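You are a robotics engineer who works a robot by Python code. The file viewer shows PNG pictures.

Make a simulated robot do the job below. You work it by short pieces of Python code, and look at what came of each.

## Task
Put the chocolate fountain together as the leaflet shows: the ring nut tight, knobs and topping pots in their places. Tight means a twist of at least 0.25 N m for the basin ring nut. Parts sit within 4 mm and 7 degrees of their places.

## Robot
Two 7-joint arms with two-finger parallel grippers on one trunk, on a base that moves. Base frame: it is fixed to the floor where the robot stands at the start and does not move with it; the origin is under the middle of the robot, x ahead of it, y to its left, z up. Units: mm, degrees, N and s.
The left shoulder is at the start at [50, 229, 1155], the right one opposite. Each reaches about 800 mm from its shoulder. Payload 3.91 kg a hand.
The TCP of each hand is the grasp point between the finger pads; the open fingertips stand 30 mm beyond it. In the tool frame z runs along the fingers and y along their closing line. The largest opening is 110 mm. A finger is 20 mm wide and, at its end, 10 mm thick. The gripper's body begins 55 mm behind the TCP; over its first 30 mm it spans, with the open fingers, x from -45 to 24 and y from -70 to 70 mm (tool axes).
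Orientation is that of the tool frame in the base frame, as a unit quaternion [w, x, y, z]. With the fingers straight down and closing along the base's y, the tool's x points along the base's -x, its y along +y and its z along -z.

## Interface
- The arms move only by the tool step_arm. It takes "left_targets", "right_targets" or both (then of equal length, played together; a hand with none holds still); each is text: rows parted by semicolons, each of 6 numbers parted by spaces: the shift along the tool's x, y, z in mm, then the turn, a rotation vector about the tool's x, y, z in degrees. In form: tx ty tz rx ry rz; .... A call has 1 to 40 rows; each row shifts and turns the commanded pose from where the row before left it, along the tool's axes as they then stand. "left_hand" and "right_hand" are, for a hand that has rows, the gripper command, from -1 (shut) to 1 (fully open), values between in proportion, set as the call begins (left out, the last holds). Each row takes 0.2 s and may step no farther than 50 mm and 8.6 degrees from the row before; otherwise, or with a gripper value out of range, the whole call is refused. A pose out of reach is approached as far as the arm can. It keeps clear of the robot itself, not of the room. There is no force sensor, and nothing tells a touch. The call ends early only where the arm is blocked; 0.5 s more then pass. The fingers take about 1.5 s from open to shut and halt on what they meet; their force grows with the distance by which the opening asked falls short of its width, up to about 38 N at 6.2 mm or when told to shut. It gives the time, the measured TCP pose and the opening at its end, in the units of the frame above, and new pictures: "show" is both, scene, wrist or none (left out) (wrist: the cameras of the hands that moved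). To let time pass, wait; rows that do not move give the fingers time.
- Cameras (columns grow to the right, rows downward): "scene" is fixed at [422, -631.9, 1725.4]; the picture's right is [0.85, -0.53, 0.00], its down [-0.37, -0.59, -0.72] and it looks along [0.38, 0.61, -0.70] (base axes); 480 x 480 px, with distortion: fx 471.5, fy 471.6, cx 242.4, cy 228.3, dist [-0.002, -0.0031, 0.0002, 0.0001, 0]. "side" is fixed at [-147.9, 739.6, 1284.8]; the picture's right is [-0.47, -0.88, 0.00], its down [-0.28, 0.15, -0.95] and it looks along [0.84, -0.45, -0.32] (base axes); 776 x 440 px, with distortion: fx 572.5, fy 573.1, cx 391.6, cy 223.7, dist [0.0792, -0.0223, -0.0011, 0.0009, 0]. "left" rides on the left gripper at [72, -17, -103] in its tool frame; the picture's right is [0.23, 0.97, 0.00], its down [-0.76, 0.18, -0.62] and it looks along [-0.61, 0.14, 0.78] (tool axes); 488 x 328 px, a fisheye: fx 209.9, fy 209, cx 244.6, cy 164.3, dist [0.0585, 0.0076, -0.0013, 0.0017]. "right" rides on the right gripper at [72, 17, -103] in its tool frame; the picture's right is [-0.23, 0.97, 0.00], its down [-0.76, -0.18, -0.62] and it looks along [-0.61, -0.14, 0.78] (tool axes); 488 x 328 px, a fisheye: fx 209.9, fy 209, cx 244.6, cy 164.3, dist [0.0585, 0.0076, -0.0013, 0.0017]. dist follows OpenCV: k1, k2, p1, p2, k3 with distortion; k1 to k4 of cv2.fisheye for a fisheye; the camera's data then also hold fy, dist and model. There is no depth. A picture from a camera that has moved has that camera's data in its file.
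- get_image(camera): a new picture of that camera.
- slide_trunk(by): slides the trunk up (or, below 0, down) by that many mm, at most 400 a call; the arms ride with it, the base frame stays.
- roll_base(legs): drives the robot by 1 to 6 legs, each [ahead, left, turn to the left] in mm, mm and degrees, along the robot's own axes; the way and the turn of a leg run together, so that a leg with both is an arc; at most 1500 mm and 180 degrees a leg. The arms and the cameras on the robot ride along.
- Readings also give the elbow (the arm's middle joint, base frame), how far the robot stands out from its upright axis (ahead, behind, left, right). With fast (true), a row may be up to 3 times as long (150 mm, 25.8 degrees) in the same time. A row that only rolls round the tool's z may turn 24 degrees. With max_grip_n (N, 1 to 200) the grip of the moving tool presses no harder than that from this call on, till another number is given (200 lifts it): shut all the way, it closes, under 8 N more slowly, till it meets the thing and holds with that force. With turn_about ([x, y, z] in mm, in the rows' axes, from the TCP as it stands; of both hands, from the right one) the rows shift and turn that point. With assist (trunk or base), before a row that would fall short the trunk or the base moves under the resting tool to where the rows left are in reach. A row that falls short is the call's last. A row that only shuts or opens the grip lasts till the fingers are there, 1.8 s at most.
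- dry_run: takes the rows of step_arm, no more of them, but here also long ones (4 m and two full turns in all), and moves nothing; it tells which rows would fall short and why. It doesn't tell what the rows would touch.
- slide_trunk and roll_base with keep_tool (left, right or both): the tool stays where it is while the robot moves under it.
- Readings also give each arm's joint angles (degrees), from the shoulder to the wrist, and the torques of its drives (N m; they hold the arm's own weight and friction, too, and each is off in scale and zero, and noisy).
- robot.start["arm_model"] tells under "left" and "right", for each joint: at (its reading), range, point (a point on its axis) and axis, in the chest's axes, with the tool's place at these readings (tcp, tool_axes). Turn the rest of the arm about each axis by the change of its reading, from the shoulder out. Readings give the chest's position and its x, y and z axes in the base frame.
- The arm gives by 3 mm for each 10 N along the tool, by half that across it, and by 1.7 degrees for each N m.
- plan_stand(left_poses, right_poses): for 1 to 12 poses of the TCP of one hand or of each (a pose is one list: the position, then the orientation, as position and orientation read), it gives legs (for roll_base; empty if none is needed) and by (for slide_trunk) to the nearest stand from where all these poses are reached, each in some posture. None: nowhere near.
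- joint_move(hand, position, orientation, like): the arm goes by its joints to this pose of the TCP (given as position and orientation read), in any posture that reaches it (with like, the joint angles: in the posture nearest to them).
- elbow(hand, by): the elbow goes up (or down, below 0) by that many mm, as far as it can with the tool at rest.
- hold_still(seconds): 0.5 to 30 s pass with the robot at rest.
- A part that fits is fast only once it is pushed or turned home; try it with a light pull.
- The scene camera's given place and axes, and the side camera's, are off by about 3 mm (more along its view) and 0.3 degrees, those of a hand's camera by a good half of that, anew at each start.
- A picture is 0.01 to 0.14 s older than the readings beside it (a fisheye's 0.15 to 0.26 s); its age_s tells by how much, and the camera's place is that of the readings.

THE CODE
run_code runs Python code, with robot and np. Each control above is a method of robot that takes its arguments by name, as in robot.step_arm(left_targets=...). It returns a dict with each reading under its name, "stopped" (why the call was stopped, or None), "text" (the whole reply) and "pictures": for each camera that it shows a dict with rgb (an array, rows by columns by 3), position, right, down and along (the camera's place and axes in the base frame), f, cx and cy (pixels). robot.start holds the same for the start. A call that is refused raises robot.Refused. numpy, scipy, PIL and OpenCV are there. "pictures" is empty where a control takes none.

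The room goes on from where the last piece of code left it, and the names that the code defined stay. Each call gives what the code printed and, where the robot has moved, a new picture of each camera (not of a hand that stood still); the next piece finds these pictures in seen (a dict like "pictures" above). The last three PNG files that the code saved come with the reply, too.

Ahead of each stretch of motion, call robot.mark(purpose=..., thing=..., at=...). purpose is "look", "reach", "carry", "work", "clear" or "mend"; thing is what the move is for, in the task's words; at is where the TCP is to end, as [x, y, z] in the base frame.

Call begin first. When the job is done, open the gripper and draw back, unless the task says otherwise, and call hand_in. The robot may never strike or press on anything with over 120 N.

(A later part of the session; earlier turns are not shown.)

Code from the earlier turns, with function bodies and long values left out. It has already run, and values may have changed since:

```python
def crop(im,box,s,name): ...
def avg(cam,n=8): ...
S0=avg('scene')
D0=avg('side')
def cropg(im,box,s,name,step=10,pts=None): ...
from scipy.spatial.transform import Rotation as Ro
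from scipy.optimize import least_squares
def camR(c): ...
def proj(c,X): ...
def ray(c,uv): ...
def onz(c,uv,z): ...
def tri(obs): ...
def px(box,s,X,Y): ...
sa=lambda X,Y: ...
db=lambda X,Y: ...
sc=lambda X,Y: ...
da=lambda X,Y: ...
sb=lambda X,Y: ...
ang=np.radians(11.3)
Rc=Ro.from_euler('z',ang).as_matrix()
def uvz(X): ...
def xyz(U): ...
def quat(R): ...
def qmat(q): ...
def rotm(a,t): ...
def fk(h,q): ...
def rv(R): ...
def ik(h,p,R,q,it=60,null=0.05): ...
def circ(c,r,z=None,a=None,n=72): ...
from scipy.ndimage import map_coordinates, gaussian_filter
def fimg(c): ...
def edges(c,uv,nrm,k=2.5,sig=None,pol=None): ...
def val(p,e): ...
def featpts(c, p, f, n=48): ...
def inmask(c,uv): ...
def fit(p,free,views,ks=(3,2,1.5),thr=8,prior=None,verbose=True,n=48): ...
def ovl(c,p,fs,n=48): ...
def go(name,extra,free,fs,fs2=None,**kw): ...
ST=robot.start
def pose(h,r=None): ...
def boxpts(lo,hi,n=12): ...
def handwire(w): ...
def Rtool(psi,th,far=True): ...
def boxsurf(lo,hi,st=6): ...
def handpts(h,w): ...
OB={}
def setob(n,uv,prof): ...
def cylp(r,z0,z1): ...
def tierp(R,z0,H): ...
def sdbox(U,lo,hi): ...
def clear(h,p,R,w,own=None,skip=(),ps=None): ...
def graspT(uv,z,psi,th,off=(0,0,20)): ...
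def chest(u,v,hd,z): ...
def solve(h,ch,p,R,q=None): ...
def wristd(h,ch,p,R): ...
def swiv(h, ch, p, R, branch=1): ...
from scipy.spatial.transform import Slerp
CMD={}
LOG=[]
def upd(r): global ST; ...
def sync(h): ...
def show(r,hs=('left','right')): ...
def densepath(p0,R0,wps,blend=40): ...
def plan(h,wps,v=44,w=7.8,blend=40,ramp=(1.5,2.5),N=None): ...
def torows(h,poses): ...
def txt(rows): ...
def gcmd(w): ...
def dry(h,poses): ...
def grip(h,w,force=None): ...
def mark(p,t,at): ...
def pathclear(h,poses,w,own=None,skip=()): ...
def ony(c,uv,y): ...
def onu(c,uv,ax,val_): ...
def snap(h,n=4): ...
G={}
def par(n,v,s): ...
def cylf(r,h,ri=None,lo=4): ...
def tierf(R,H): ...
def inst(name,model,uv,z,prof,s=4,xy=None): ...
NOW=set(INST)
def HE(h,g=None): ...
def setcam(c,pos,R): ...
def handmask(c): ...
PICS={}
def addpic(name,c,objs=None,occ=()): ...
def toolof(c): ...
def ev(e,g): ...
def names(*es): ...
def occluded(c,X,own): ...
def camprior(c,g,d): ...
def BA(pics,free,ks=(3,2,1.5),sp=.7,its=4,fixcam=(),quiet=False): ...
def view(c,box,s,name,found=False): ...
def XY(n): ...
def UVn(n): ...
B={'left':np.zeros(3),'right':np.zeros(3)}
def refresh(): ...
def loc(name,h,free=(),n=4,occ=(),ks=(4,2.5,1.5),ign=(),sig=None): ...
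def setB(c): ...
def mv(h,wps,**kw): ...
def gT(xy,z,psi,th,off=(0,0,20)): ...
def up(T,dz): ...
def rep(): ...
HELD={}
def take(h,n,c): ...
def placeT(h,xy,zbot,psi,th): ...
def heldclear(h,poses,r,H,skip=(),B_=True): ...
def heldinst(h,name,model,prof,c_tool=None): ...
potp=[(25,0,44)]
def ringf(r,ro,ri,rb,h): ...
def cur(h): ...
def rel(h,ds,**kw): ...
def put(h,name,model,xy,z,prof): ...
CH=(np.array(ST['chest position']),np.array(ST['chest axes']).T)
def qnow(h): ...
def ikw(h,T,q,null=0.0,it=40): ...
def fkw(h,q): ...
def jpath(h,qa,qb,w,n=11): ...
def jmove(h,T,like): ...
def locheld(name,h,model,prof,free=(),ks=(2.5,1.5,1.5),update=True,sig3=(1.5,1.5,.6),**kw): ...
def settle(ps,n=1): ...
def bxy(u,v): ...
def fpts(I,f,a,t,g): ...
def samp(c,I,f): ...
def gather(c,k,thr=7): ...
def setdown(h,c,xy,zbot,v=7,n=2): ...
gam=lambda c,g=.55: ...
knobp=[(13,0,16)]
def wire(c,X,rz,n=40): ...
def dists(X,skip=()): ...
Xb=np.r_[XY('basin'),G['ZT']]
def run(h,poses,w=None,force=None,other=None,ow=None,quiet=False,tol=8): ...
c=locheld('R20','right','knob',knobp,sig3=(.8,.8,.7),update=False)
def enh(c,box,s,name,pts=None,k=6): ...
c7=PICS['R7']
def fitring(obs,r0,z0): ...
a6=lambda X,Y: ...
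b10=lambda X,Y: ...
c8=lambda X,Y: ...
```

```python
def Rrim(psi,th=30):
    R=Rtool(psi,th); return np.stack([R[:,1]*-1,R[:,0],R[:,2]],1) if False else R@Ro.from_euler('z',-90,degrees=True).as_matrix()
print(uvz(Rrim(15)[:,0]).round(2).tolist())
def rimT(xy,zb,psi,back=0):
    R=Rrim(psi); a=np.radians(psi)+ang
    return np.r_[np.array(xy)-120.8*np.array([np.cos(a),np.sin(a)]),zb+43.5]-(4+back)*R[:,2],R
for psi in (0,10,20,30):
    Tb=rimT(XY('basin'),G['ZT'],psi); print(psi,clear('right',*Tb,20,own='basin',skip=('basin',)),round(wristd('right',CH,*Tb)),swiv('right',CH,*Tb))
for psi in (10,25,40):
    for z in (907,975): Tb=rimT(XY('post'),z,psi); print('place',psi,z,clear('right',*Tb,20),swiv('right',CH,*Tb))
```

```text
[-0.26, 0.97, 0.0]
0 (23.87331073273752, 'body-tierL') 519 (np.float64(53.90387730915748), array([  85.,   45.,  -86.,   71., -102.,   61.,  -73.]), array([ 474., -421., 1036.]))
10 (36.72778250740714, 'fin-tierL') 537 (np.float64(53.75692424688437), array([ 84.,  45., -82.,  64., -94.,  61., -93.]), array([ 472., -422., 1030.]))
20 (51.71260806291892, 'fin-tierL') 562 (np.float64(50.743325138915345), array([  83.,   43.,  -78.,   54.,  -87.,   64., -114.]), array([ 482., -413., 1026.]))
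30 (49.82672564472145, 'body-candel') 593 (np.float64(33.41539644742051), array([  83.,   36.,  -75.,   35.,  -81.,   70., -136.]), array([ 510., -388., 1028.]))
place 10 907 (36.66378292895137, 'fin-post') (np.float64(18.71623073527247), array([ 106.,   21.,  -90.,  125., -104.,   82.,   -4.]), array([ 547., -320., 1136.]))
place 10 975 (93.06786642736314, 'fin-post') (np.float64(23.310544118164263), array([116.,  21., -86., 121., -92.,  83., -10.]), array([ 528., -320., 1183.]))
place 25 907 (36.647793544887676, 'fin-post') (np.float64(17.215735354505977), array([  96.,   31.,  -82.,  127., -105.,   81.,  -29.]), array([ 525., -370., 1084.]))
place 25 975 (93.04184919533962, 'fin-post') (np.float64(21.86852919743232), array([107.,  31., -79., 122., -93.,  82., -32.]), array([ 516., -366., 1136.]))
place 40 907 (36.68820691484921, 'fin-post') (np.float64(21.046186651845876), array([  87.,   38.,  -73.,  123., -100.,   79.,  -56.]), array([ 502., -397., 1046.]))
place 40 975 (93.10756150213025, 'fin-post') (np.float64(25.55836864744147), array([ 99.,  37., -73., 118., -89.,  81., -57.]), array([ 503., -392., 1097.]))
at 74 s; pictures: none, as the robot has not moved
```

```python
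B['right']=np.array([.9,1.3,-.2])
mark('clear','red knob',cur('right')[0]+[0,0,80])
run('right',rel('right',[[0,0,12.3]],v=9,ramp=(1,1)),quiet=True)
grip('right',34); put('right','redP','knob',XY('pinH'),'ZB+1.5',knobp); NOW.discard('pinH')
B['right']=np.array([-.5,.3,-.6])
Tb=rimT(XY('basin'),G['ZT'],8,back=48); c0=cur('right')
Rm=Slerp([0,1],Ro.from_matrix([c0[1],Tb[1]]))
ps1=mv('right',[up(c0,70),(xyz([660,-40,985]),Rm(.3).as_matrix()),rimT(XY('basin'),G['ZT'],8,back=105),Tb],blend=[25,100,40])
pc=pathclear('right',ps1[1:],34);dr=dry('right',ps1);print(len(ps1),pc,dr)
if pc[0]>8 and dr.startswith('every'):
    mark('reach','basin',rimT(XY('basin'),G['ZT'],8)[0]); run('right',settle(ps1))
    c=loc('R21','right',free=['basin_x','basin_y']); view(c,(0,0,488,240),3,'a.png')
```

```text
t 75.2 stopped None
  right uvz [667.6 111.6 873.7] w 33.3 meas-cmd [0.7 0.5 0.8] [-0.27, -0.03, -0.23] q [111, -4, -108, 98, -83, 59, 51] elb [ 577. -196. 1159.]
17 (25.2, 'fin-post', 1) every row is in reach
t 79.0 stopped None
  right uvz [ 843.2 -384.4  910.3] w 33.3 meas-cmd [ 1.5  1.1 -1.8] [0.24, -0.07, -0.02] q [102, 49, -106, 73, -82, 56, -87] elb [ 452. -434. 1094.]
R21 n 238 med 0.34 dev [-0.35, -0.76, 1.3, -0.04, -0.06, 0.03] sd [0.22, 0.24, 0.31]
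  true-cmd [0.27, 0.32, -0.36] [0.22, -0.04, 0.01] B [-0.5, 0.3, -0.6]
at 79 s; pictures: scene, right, side, a.png
```

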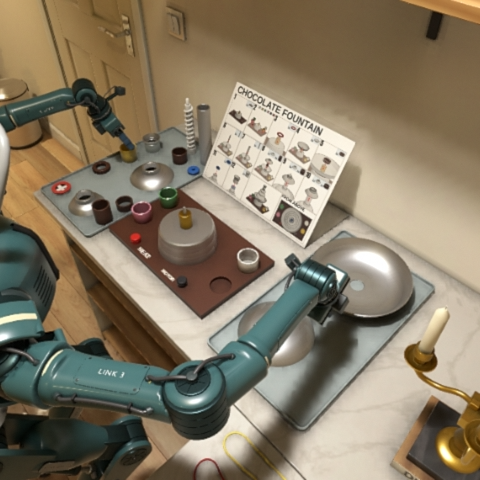

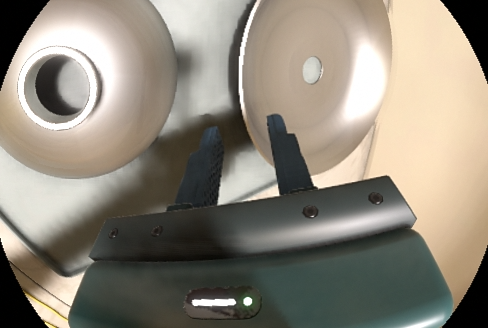

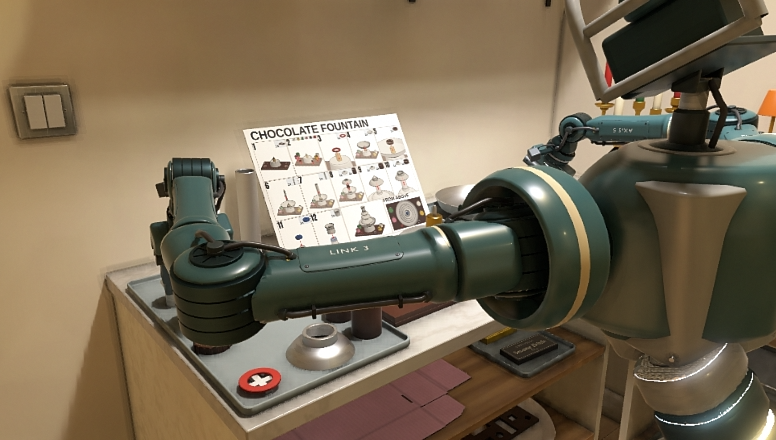

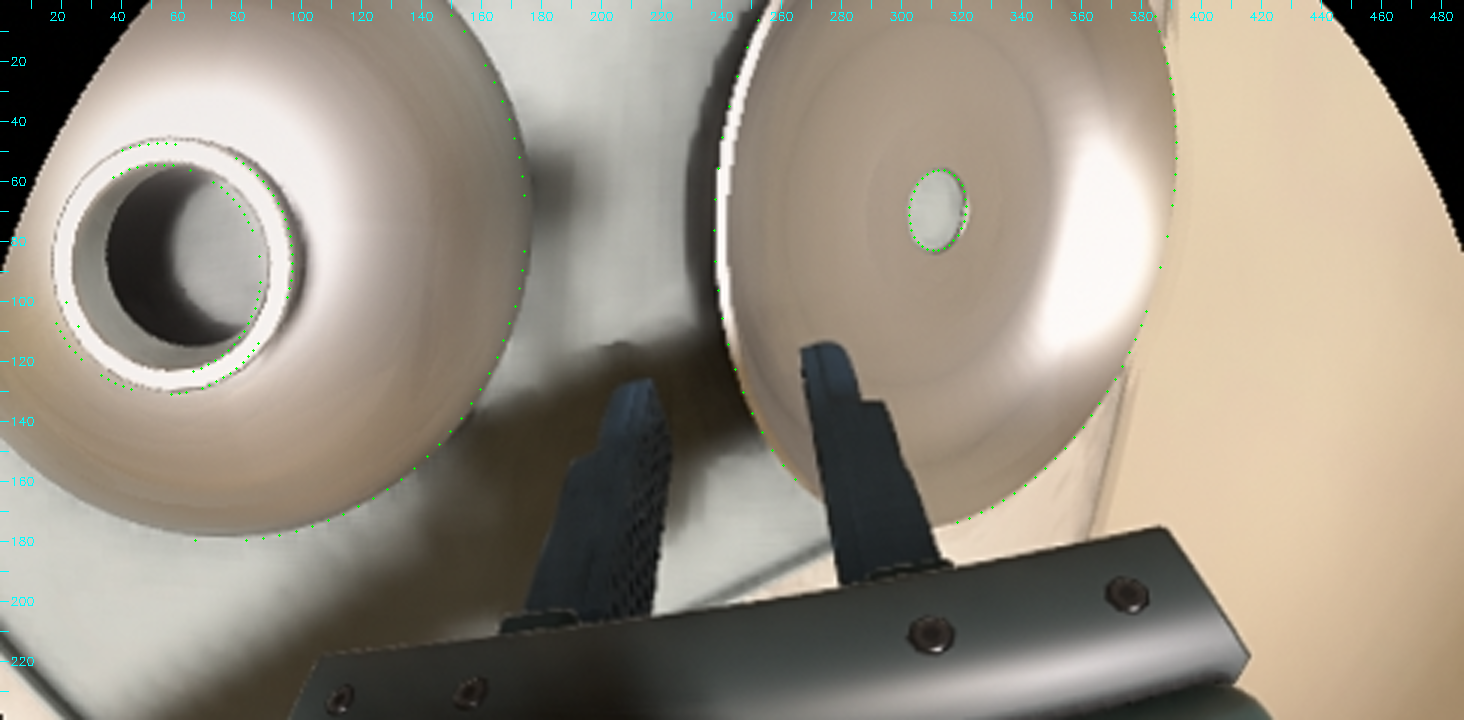

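```python
c=loc('L13','left',free=['yellow_x','yellow_y']); setB(c)
Ty=gT(XY('yellow'),852,-10,25)
mark('reach','yellow topping pot',Ty[0])
run('left',mv('left',[Ty],v=18))
grip('left',0,force=20)
tp,tR=cur('left'); HELD['left']=dict(n='yellow',o=tR.T@(np.r_[XY('yellow'),G['ZT']]-tp)); NOW.discard('yellow');OB.pop('yellow')
c=locheld('L14','left','pot',potp,ks=(3,2,1.5),sig3=(1.5,1.5,.3)); setB(c); view(c,(0,0,488,240),3,'a.png')
T=placeT('left',XY('hY'),G['ZB']+9,-50,25); c0=cur('left')
m1=placeT('left',xyz([740,200,0])[:2],965,-30,25); m2=placeT('left',xyz([705,0,0])[:2],972,-42,25)
ps=mv('left',[up(c0,70),m1,m2,up(T,70),T],v=45,blend=[30,100,60,40])
pc=pathclear('left',ps[1:],52);hc=min(heldclear('left',ps[1:-2],26,44));dr=dry('left',ps); print(len(ps),pc,hc,dr)
q=qnow('left')
for p,R in ps[::3]+ps[-1:]:
    q,e,er=ikw('left',(p,R),q,null=.01); print(np.degrees(q).round(),round(e,1),clear('left',p,R,52,ps=fkw('left',q)[2]))
```

```text
L13 n 703 med 0.19 dev [0.87, 0.09, -0.45, 0.0, -0.04, -0.01] sd [0.29, 0.21, 0.2]
  true-cmd [1.26, 0.95, -0.39] [0.21, 0.1, -0.11] B [0.67, 1.5, -0.5]
t 80.3 stopped None
  left uvz [868.  457.2 870. ] w 63.3 meas-cmd [ 0.9 -0.6 -0.5] [0.2, 0.18, -0.08] q [69, 81, -68, 90, -98, 67, 11] elb [ 504.  557. 1037.]
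t 81.3 stopped None
  left uvz [867.9 457.2 870.1] w 51.8 meas-cmd [ 0.8 -0.6 -0.4] [0.2, 0.18, -0.08] q [69, 81, -68, 91, -98, 67, 11] elb [ 504.  557. 1037.]
L14 n 422 med 0.17 dev [-0.02, 0.8, -1.14, 0.02, -0.02, 0.02] sd [0.24, 0.2, 0.25]
  true-cmd [0.97, 0.68, -0.8] [0.19, 0.12, -0.1] B [1.26, 0.95, -0.39]
  held at uvz [876.99, 456.82, 822.82] in tool [-11.71, 0.21, 46.27] was [-12.28, -0.0, 46.34]
20 (30.3, 'fin-post', 12) (26.3, 'post', 11) every row is in reach
[ 70.  81. -66.  91. -98.  69.  11.] 0.0 (19.77820310874064, 'fin-rim')
[ 78.  80. -62. 104. -96.  83.  19.] 0.0 (70.79197392108243, 'fin-tierM')
[ 84.  74. -61. 119. -93.  90.  32.] 0.0 (97.89645158645098, 'fin-pinkP')
[ 94.  56. -66. 125. -91.  94.  47.] 0.0 (92.20398320155617, 'fin-post')
[101.  34. -75. 117. -93.  90.  55.] 0.0 (44.24697928316882, 'fin-post')
[101.  14. -84.  98. -97.  81.  50.] 0.0 (49.25727908044582, 'fin-post')
[  94.    6.  -91.   89. -104.   72.   47.] 0.0 (32.44335619196552, 'fin-whiteP')
[  95.    6.  -93.   89. -104.   70.   48.] 0.0 (30.325595082690604, 'body-post')
at 81 s; pictures: scene, left, side, a.png
```

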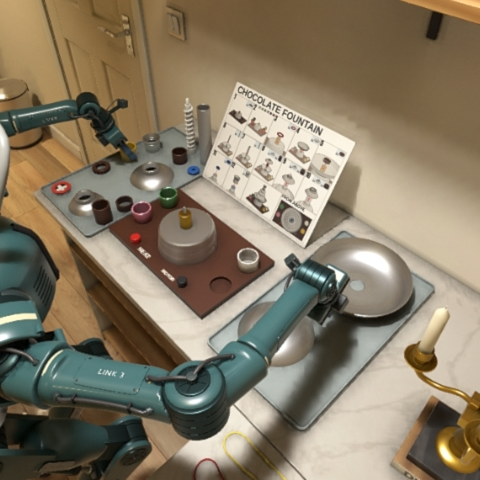

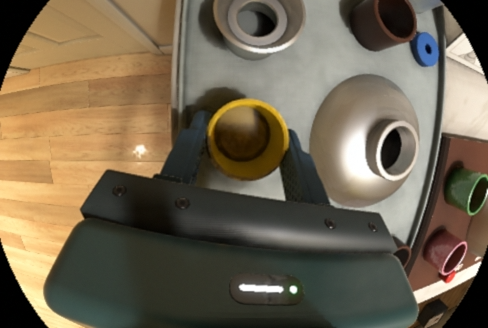

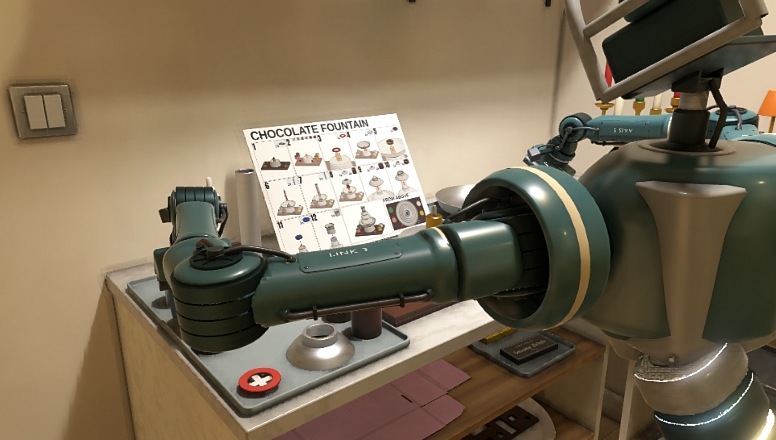

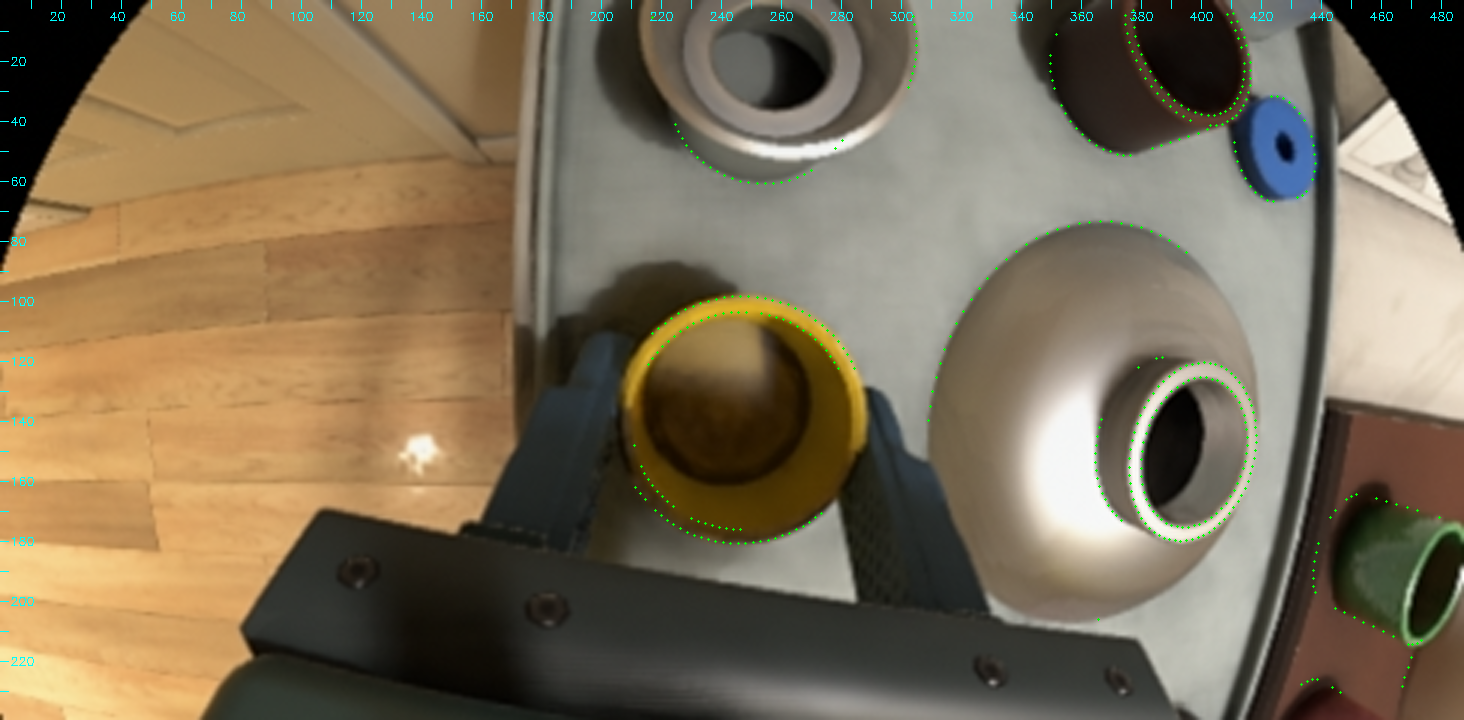

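```python
mark('carry','yellow topping pot',T[0]-[0,0,18])
run('left',settle(ps,2))
c=locheld('L15','left','pot',potp,free=['whiteP_x','whiteP_y']); print('hole-held',XY('hY')-c['heldX'][:2]); view(c,(0,0,488,240),3,'a.png'); setB(c)
if np.linalg.norm(XY('hY')-c['heldX'][:2])<3.5 and c['med']<.3:
    setdown('left',c,XY('hY'),G['ZB']-9.2)
    c=locheld('L16','left','pot',potp,update=False); print('hole-held',XY('hY')-c['heldX'][:2],c['heldX'][2]-G['ZB']); view(c,(0,0,488,240),3,'b.png')
```

```text
t 85.9 stopped None
  left uvz [ 732.1 -137.8  895.2] w 51.4 meas-cmd [0.8 0.3 0.8] [0.09, 0.23, -0.19] q [84, 5, -81, 88, -114, 80, 44] elb [ 680.  222. 1026.]
L15 n 469 med 0.14 dev [-0.6, -0.35, -1.32, 0.03, 0.04, -0.07] sd [0.25, 0.27, 0.17]
  true-cmd [0.4, 0.11, -0.11] [0.14, 0.16, -0.16] B [0.97, 0.68, -0.8]
  held at uvz [737.34, -144.68, 847.82] in tool [-11.47, -0.06, 45.84] was [-11.71, 0.21, 46.27]
hole-held [0.5 0.3]
down [0.5 0.3] -19.4 (12.8, 'body-post', 4)
t 87.4 stopped None
  left uvz [ 732.9 -138.4  876.1] w 51.4 meas-cmd [ 1.2 -0.4  1.1] [0.13, 0.09, -0.05] q [82, 5, -82, 88, -115, 79, 44] elb [ 678.  221. 1016.]
L16 n 393 med 0.14 dev [-0.38, -0.28, -1.62, 0.06, 0.04, -0.09] sd [0.2, 0.18, 0.15]
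  true-cmd [0.43, -0.27, 0.11] [0.19, 0.13, -0.17] B [0.4, 0.11, -0.11]
  held at uvz [737.81, -144.99, 829.04] in tool [-11.25, 0.11, 45.55] was [-11.47, -0.06, 45.84]
hole-held [-0.   0.5] -8.629676798099013
at 87 s; pictures: scene, left, side, a.png, b.png
```

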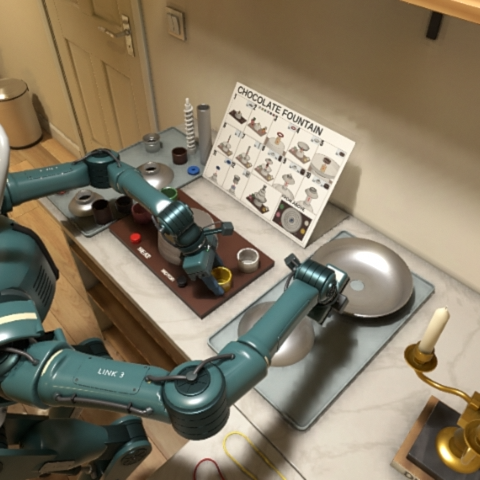

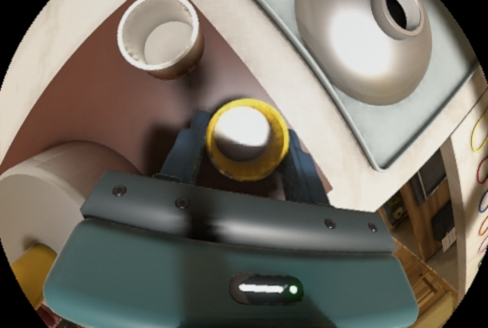

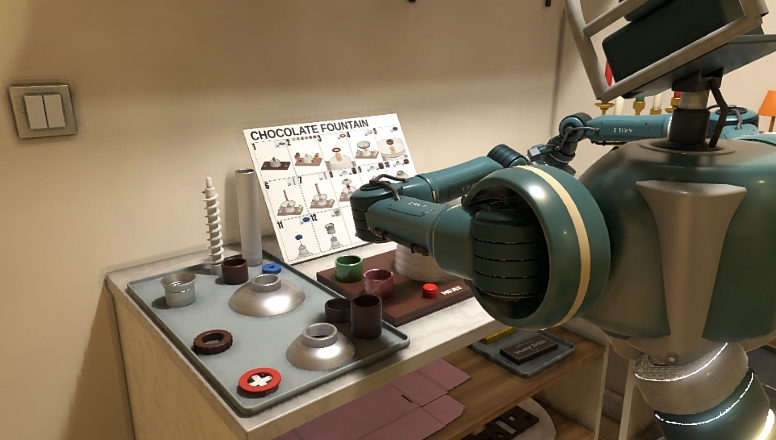

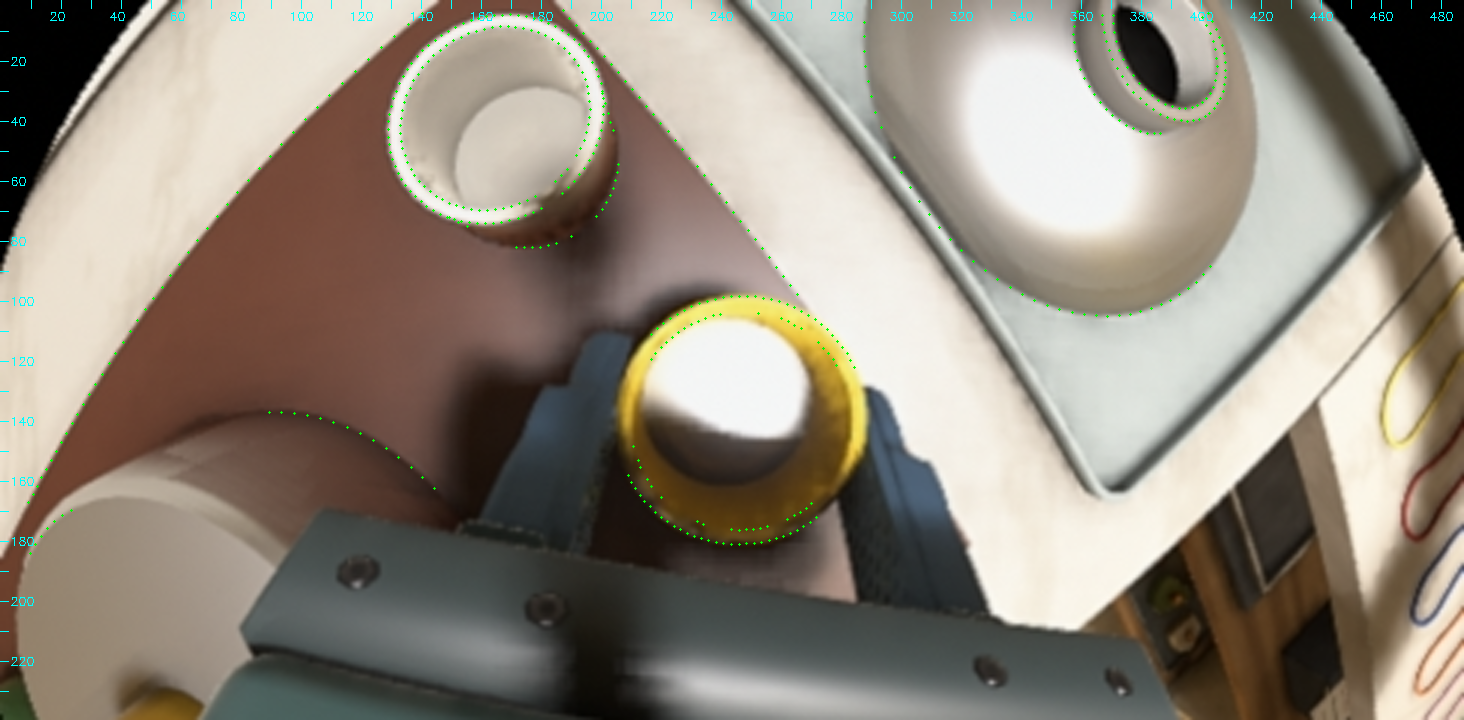

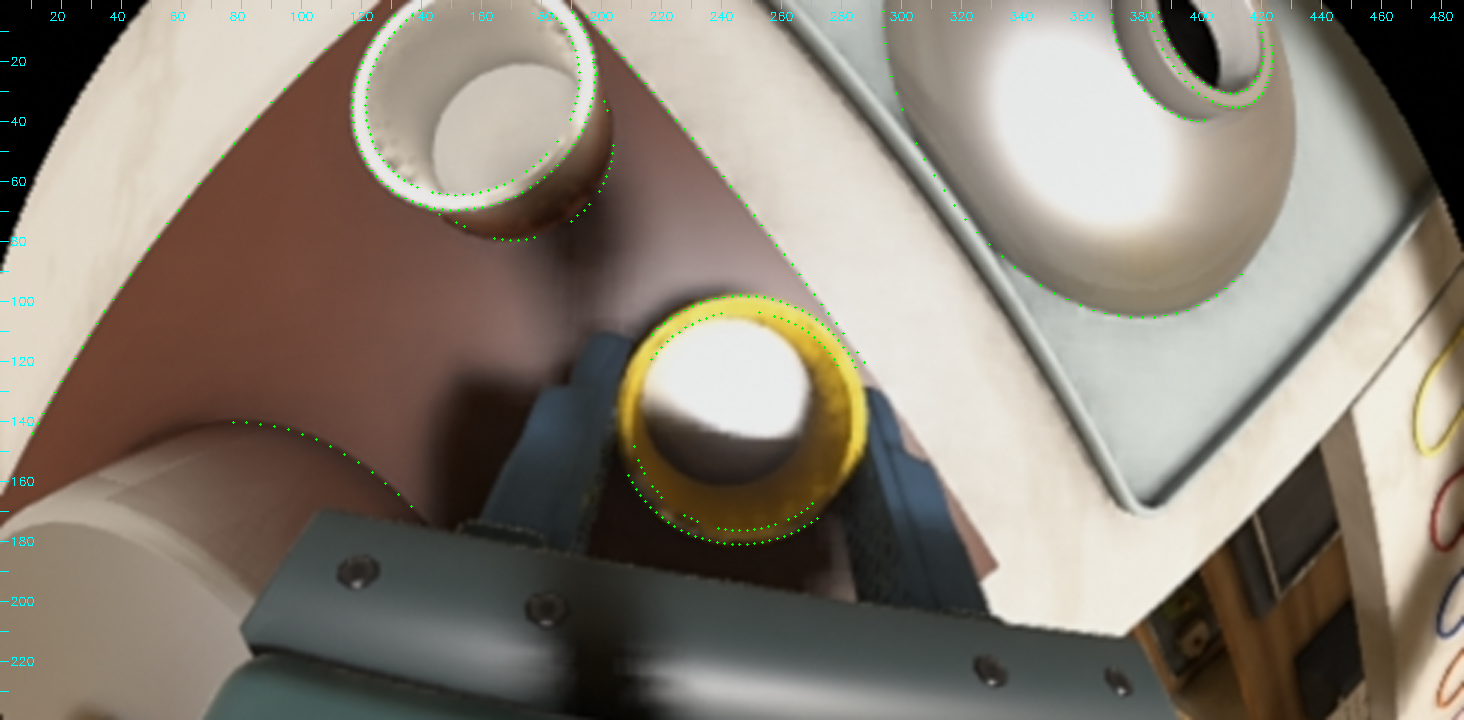

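```python
B['left']=np.array([.4,.3,-.5])
mark('clear','yellow topping pot',cur('left')[0]+[0,0,100])
grip('left',63); put('left','yellowP','pot',XY('hY'),'ZB-dh',potp); NOW.discard('hY')
Tg=gT(XY('gasket'),G['ZT']+8,-45,0,(0,0,26)); c0=cur('left')
m2=(xyz([690,10,1005]),Rtool(-47,20))
ps=mv('left',[up(c0,85),m2,up(Tg,120),up(Tg,30)],v=46,blend=[30,90,60])
pc=pathclear('left',ps[1:],64,own='gasket');dr=dry('left',ps+mv('left',[Tg])[-1:]); print(len(ps),pc,dr)
if pc[0]>8 and dr.startswith('every'):
    mark('reach','red gasket',Tg[0]); run('left',settle(ps),w=64)
    c=loc('L17','left',free=['gasket_x','gasket_y']); view(c,(0,0,488,240),3,'a.png')
    cropg(c['rgb'],(150,30,350,200),7,'b.png')
```

```text
t 88.0 stopped None
  left uvz [ 733.4 -138.4  874. ] w 62.7 meas-cmd [ 1.7 -0.3 -1. ] [0.13, 0.09, -0.05] q [82, 5, -82, 88, -116, 79, 44] elb [ 678.  221. 1016.]
19 (23.4, 'fin-rim', 17) every row is in reach
t 92.4 stopped None
  left uvz [640.2 461.8 887.5] w 63.8 meas-cmd [ 1.4 -1.   0.1] [0.0, 0.0, -0.02] q [72, 108, -71, 123, -84, 89, -18] elb [ 365.  583. 1082.]
L17 n 361 med 0.17 dev [0.09, 0.5, -0.84, 0.07, 0.02, 0.02] sd [0.24, 0.24, 0.19]
  true-cmd [1.49, -0.34, -0.3] [0.03, 0.05, -0.02] B [0.4, 0.3, -0.5]
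at 92 s; pictures: scene, left, side, a.png, b.png
```

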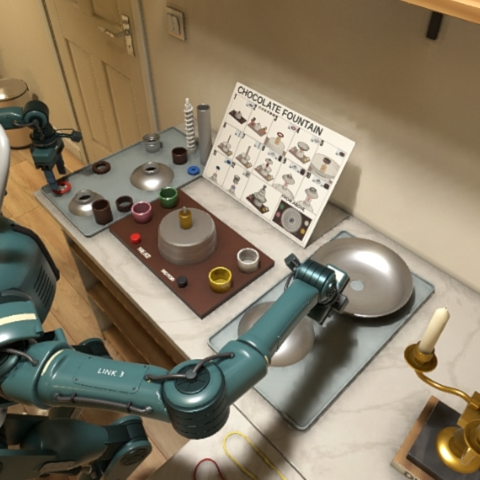

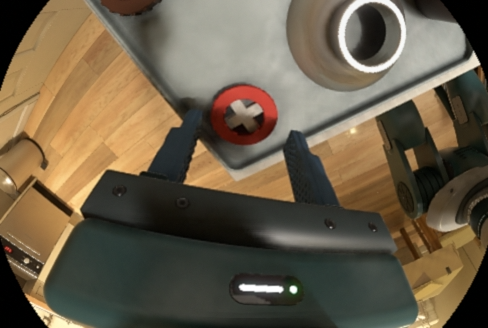

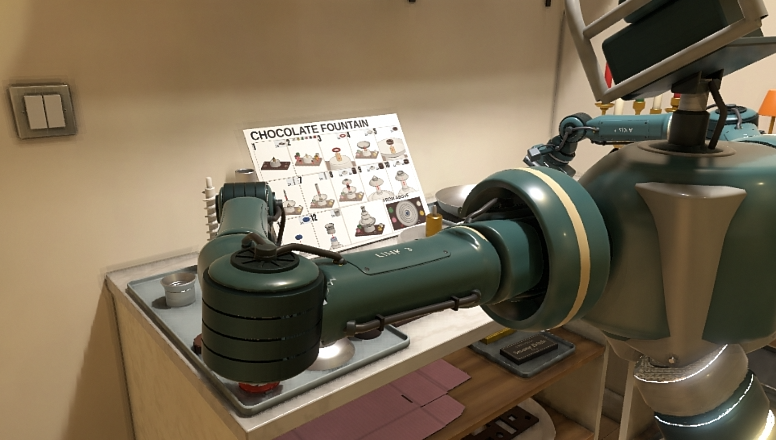

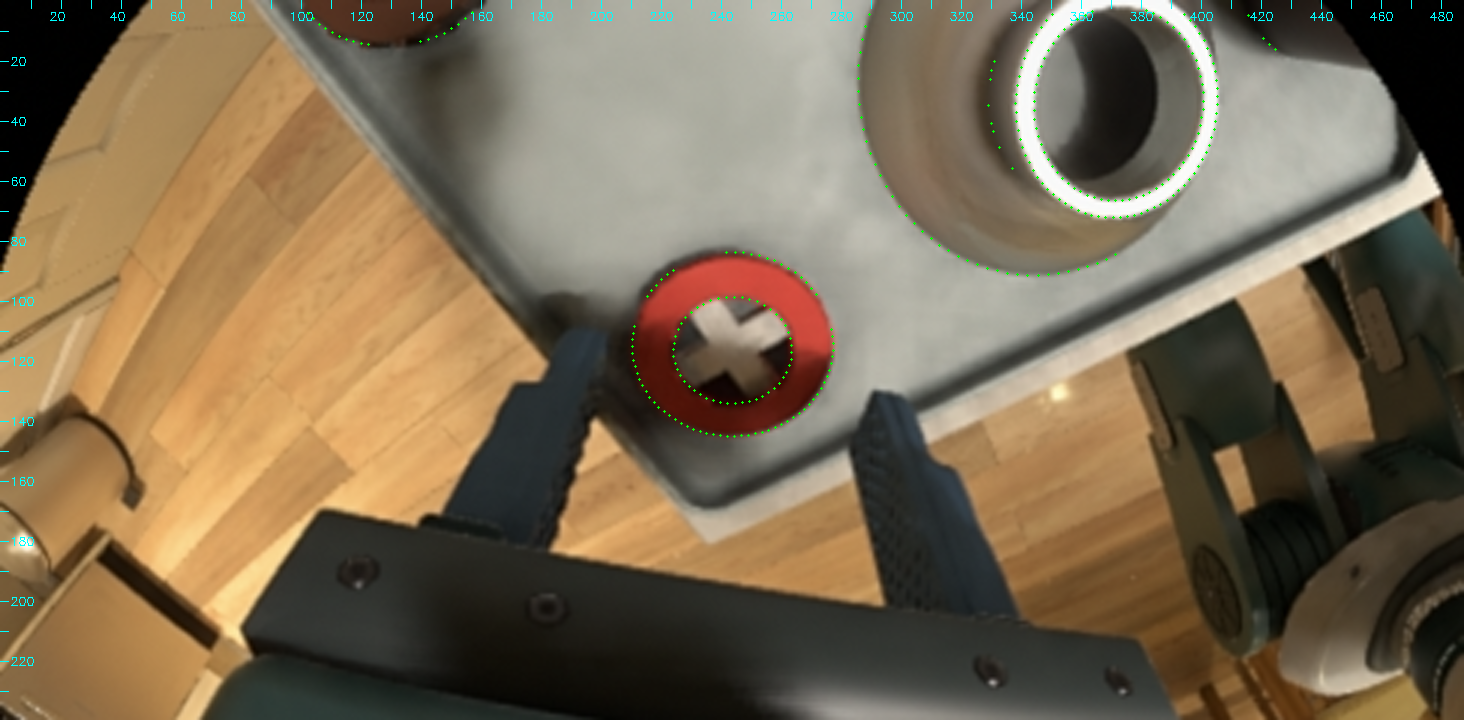

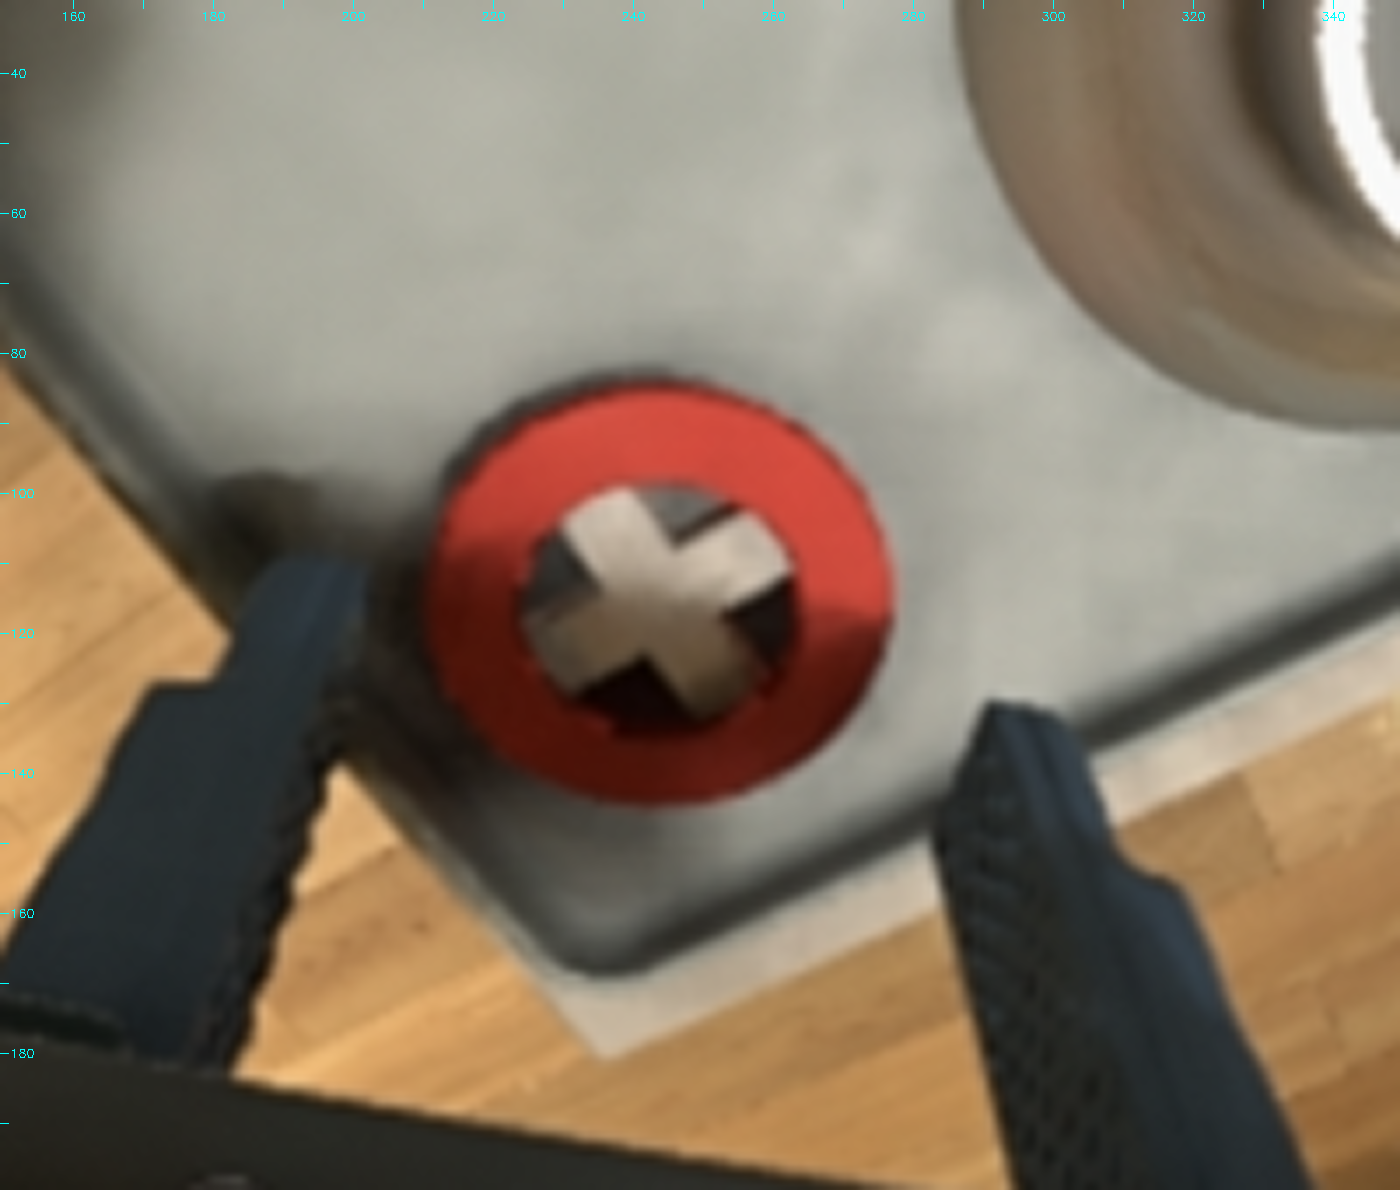

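```python
setB(c); b7=lambda X,Y:px((150,30),7,X,Y)
print('gasket',UVn('gasket'))
print('left inner',[uvz(onz(c,p_,823)).round(1).tolist() for p_ in (b7(0,250),b7(100,385),b7(170,470))],'top',[uvz(onz(c,p_,833)).round(1).tolist() for p_ in (b7(0,310),b7(100,435),b7(480,880))],'outer',[uvz(onz(c,p_,833)).round(1).tolist() for p_ in (b7(0,345),b7(100,470),b7(470,905))])
print('front inner',[uvz(onz(c,p_,823)).round(1).tolist() for p_ in (b7(1390,555),b7(1150,675),b7(800,845))],'outer',[uvz(onz(c,p_,833)).round(1).tolist() for p_ in (b7(1390,605),b7(1150,725),b7(800,895))])
def foot(T,w,z=30): return np.concatenate([boxpts([-10,s*w/2+(0 if s>0 else -10),z],[10,s*w/2+(10 if s>0 else 0),z],10) for s in(1,-1)])@T[1].T+T[0]
for psi in(-45,-55,-62):
    U=foot(gT(XY('gasket'),G['ZT']+8,psi,0,(0,0,26)),62)@Rc; print(psi,U[:,0].min(),U[:,1].max())
Tg=gT(XY('gasket'),G['ZT']+8,-55,0,(0,0,26))
cropg(gam(c,.7),(150,30,350,200),7,'b.png',pts=[proj(c,foot(Tg,62))])
```

```text
gasket [640.7 463.1]
left inner [[719.8, 504.1, 823.0], [699.6, 505.3, 823.0], [686.1, 505.3, 823.0]] top [[713.8, 504.0, 833.0], [695.4, 504.4, 833.0], [620.1, 504.3, 833.0]] outer [[710.8, 506.8, 833.0], [692.2, 507.4, 833.0], [617.4, 507.9, 833.0]]
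front inner [[596.1, 378.8, 823.0], [595.7, 414.7, 823.0], [596.0, 467.9, 823.0]] outer [[595.9, 383.4, 833.0], [595.4, 417.8, 833.0], [595.3, 469.2, 833.0]]
-45 604.5953595902063 499.1880216655398
-55 601.336807251361 494.8337301583087
-62 599.7622384956453 491.20338582783677
at 92 s; pictures: b.png
```

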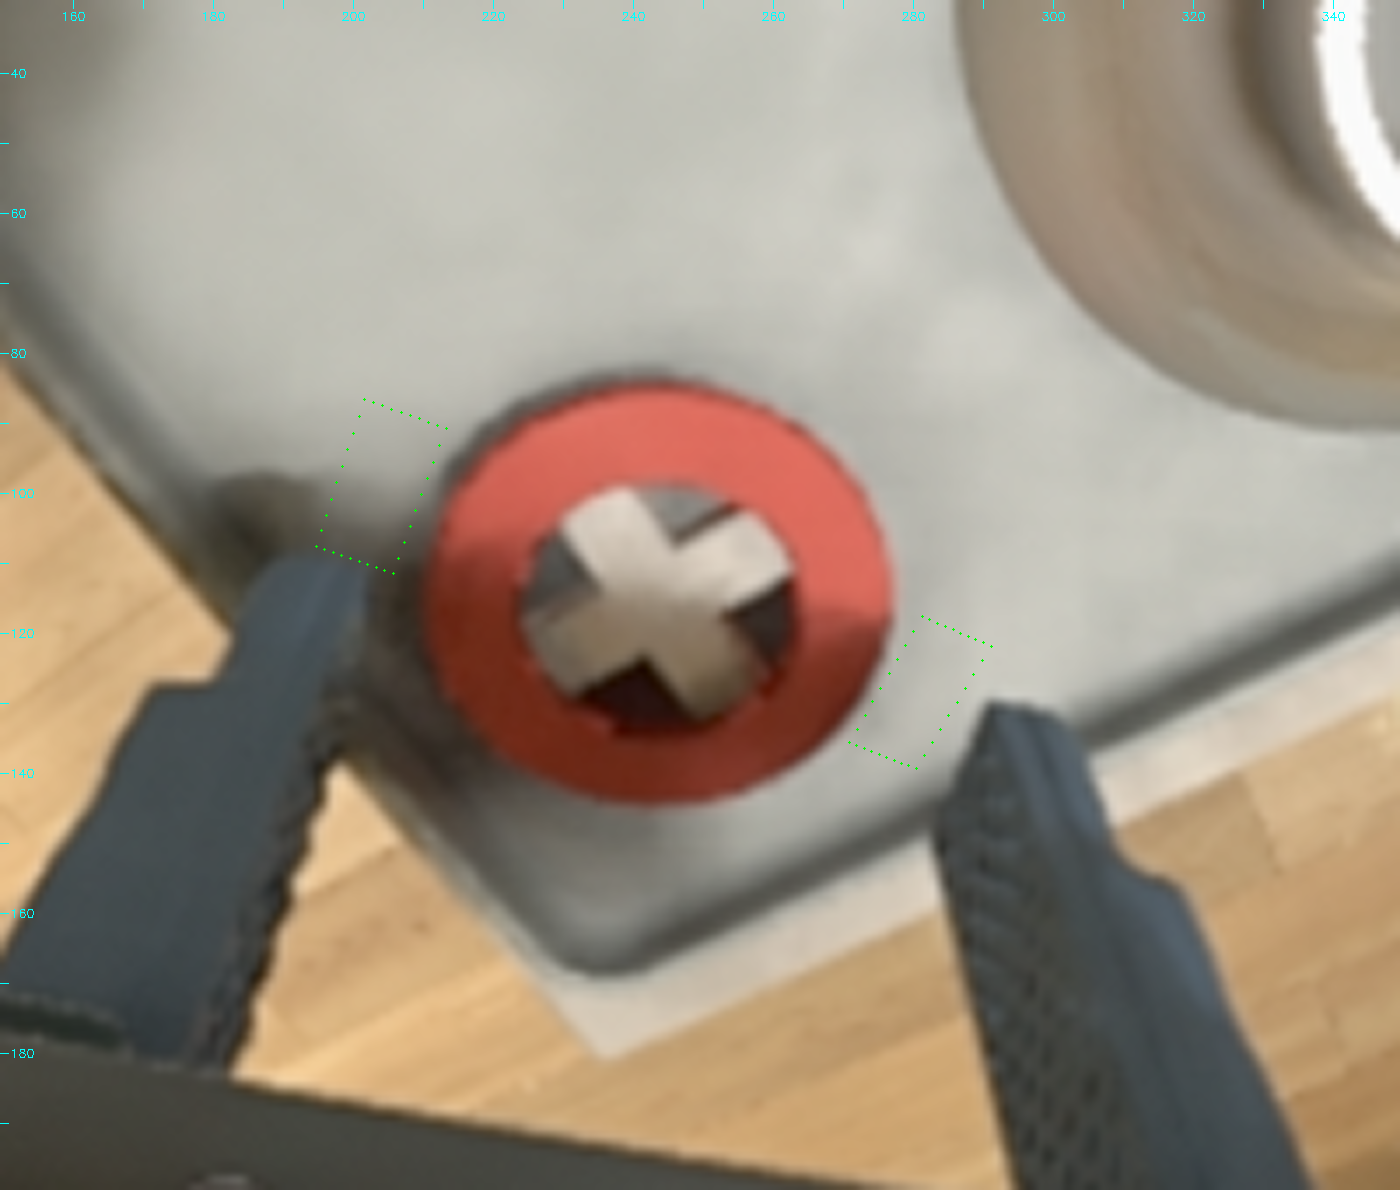

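```python
Tg=gT(XY('gasket'),G['ZT']+5.3,-47,0,(0,0,30))
run('left',settle(mv('left',[Tg],v=11,ramp=(1.5,2))),w=63)
c=loc('L18','left',free=['gasket_x','gasket_y']); tp,tR=toolof(c); o=tR.T@(np.r_[XY('gasket'),G['ZT']+G['hg']]-tp); print('gasket top in tool',o); setB(c)
if abs(o[1])<2.5 and 22.5<o[2]<27.5:
    grip('left',0,force=14); take('left','gasket',c)
    gasp=[(28,7,10)]
    c=locheld('L19','left','gasket',gasp,ks=(3,2,1.5),sig3=(1.5,1.5,.4))
view(c,(130,30,370,200),6,'a.png')
```

```text
t 93.9 stopped None
  left uvz [639.1 463.3 858.4] w 63.8 meas-cmd [-0.1 -0.5 -0.1] [-0.11, 0.04, 0.17] q [70, 108, -75, 123, -87, 83, -20] elb [ 368.  584. 1085.]
L18 n 317 med 0.16 dev [1.82, 0.68, -0.7, 0.03, -0.04, 0.05] sd [0.19, 0.19, 0.15]
  true-cmd [1.61, 0.61, -0.77] [-0.11, 0.08, 0.22] B [1.49, -0.34, -0.3]
gasket top in tool [ 1.4 -1.1 25. ]
t 95.2 stopped None
  left uvz [639.  463.1 858.5] w 55.2 meas-cmd [-0.1 -0.7 -0. ] [-0.11, 0.04, 0.17] q [70, 108, -75, 123, -87, 83, -20] elb [ 368.  584. 1085.]
held offset [ 1.4 -1.2 34.8]
L19 n 235 med 0.10 dev [1.77, 0.49, -0.5, 0.05, -0.02, 0.09] sd [0.2, 0.19, 0.16]
  true-cmd [1.57, 0.23, -0.42] [-0.08, 0.09, 0.25] B [1.61, 0.61, -0.77]
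  held at uvz [641.28, 463.62, 823.05] in tool [0.35, -0.35, 35.07] was [1.41, -1.17, 34.83]
at 95 s; pictures: scene, left, side, a.png
```

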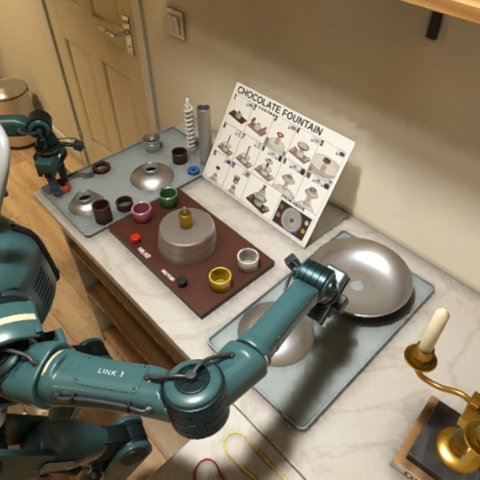

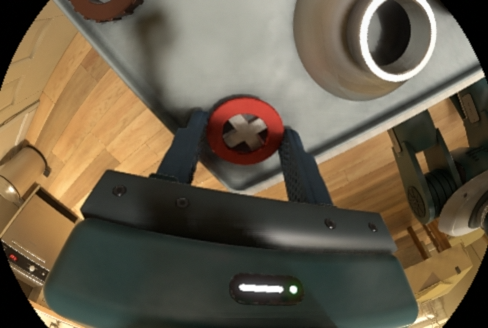

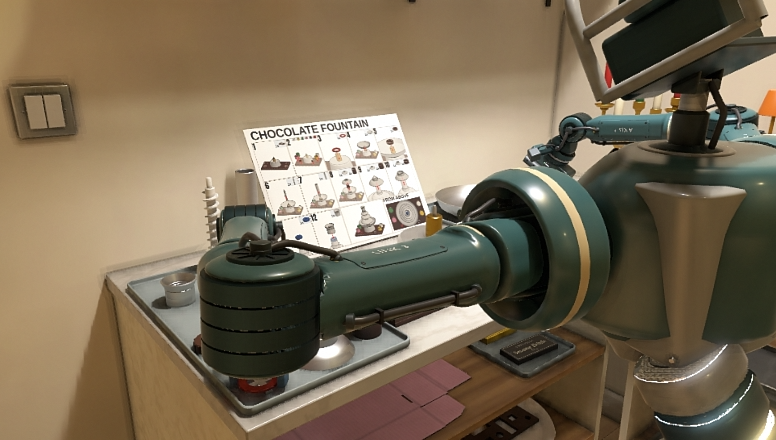

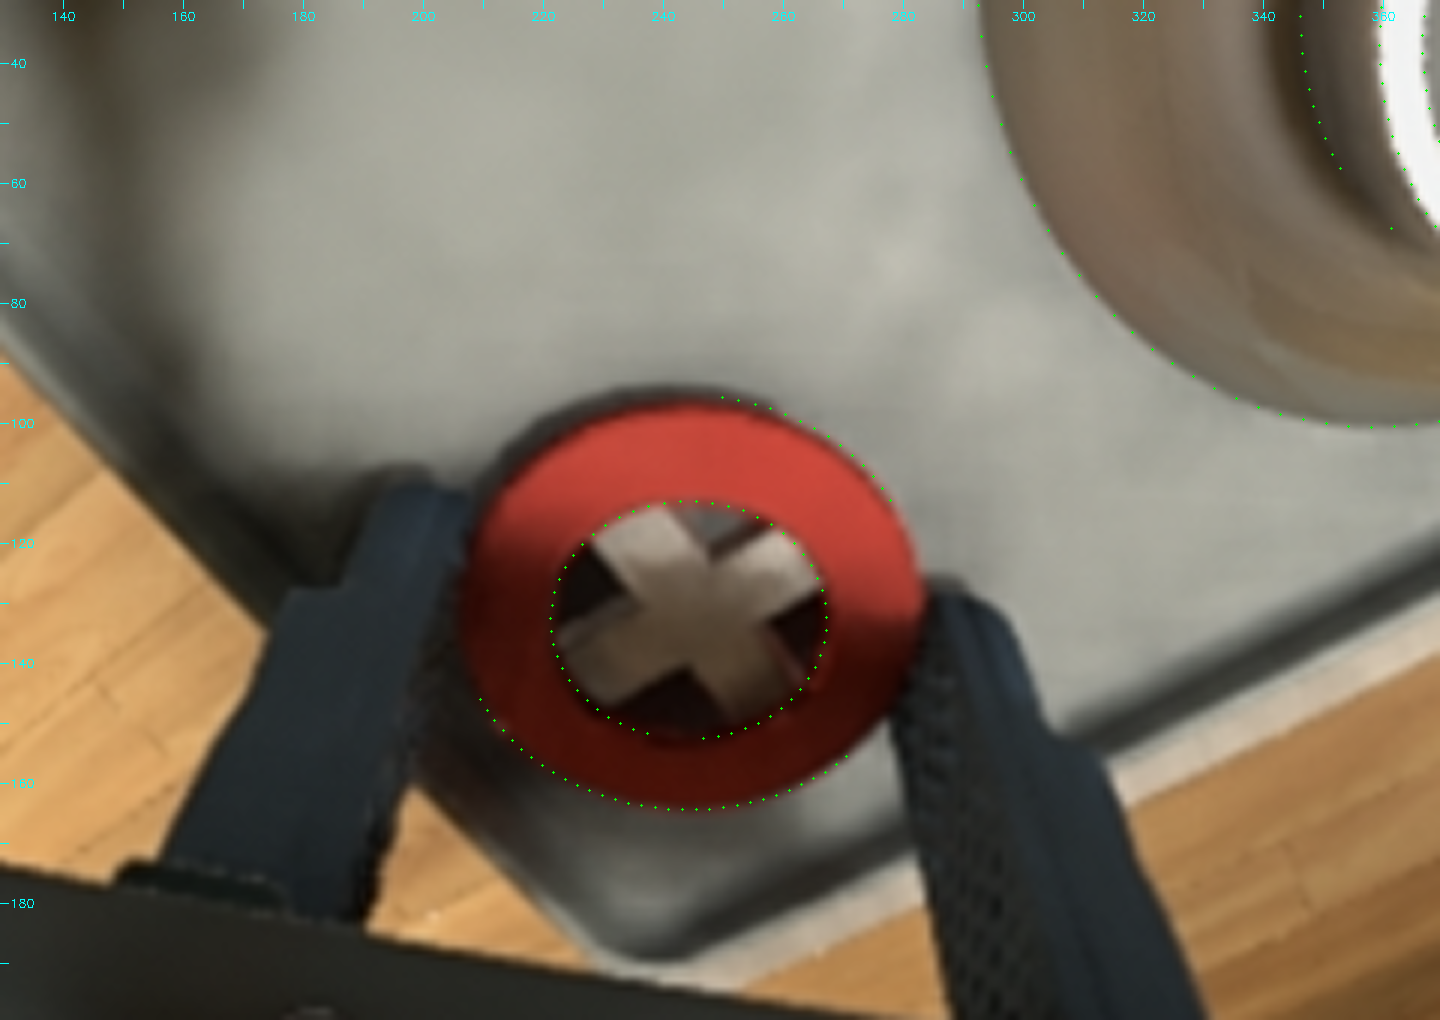

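```python
B['left']=np.array([.8,.2,-.4])
T=placeT('left',XY('post'),G['zpost']+9-G['hg'],-35,0); c0=cur('left')
ps=mv('left',[up(c0,70),(up(T,60)[0]+xyz([-35,130,0]),T[1]),up(T,50),T],v=45,blend=[30,80,25])
pc=pathclear('left',ps[1:],56);hc=min(heldclear('left',ps[1:-3],28,10));dr=dry('left',ps+mv('left',[up(T,-45)])[-1:]); print(len(ps),pc,hc,dr)
if pc[0]>8 and hc[0]>8 and dr.startswith('every'):
    mark('carry','red gasket',T[0]-[0,0,44])
    run('left',settle(ps,2))
    c=locheld('L20','left','gasket',gasp,sig3=(1,1,.2),n=6); print('post-held',XY('post')-c['heldX'][:2]); view(c,(0,0,488,240),3,'a.png'); view(c,(170,60,320,190),9,'b.png'); setB(c)
```

```text
15 (13.0, 'fin-post', 13) (30.2, 'post', 10) every row is in reach
t 98.7 stopped None
  left uvz [768.2  17.4 978.2] w 55.2 meas-cmd [1.1 0.2 0.1] [-0.25, -0.07, 0.16] q [104, 20, -89, 84, -78, 97, 41] elb [ 677.  302. 1126.]
L20 n 392 med 0.20 dev [0.25, -0.22, 0.18, 0.04, 0.1, 0.06] sd [0.29, 0.22, 0.17]
  true-cmd [1.57, -0.29, 0.44] [-0.21, -0.0, 0.18] B [0.8, 0.2, -0.4]
  held at uvz [768.9, 16.46, 943.39] in tool [0.46, -0.02, 35.17] was [0.35, -0.35, 35.07]
post-held [-0.7  1. ]
at 99 s; pictures: scene, left, side, a.png, b.png
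```

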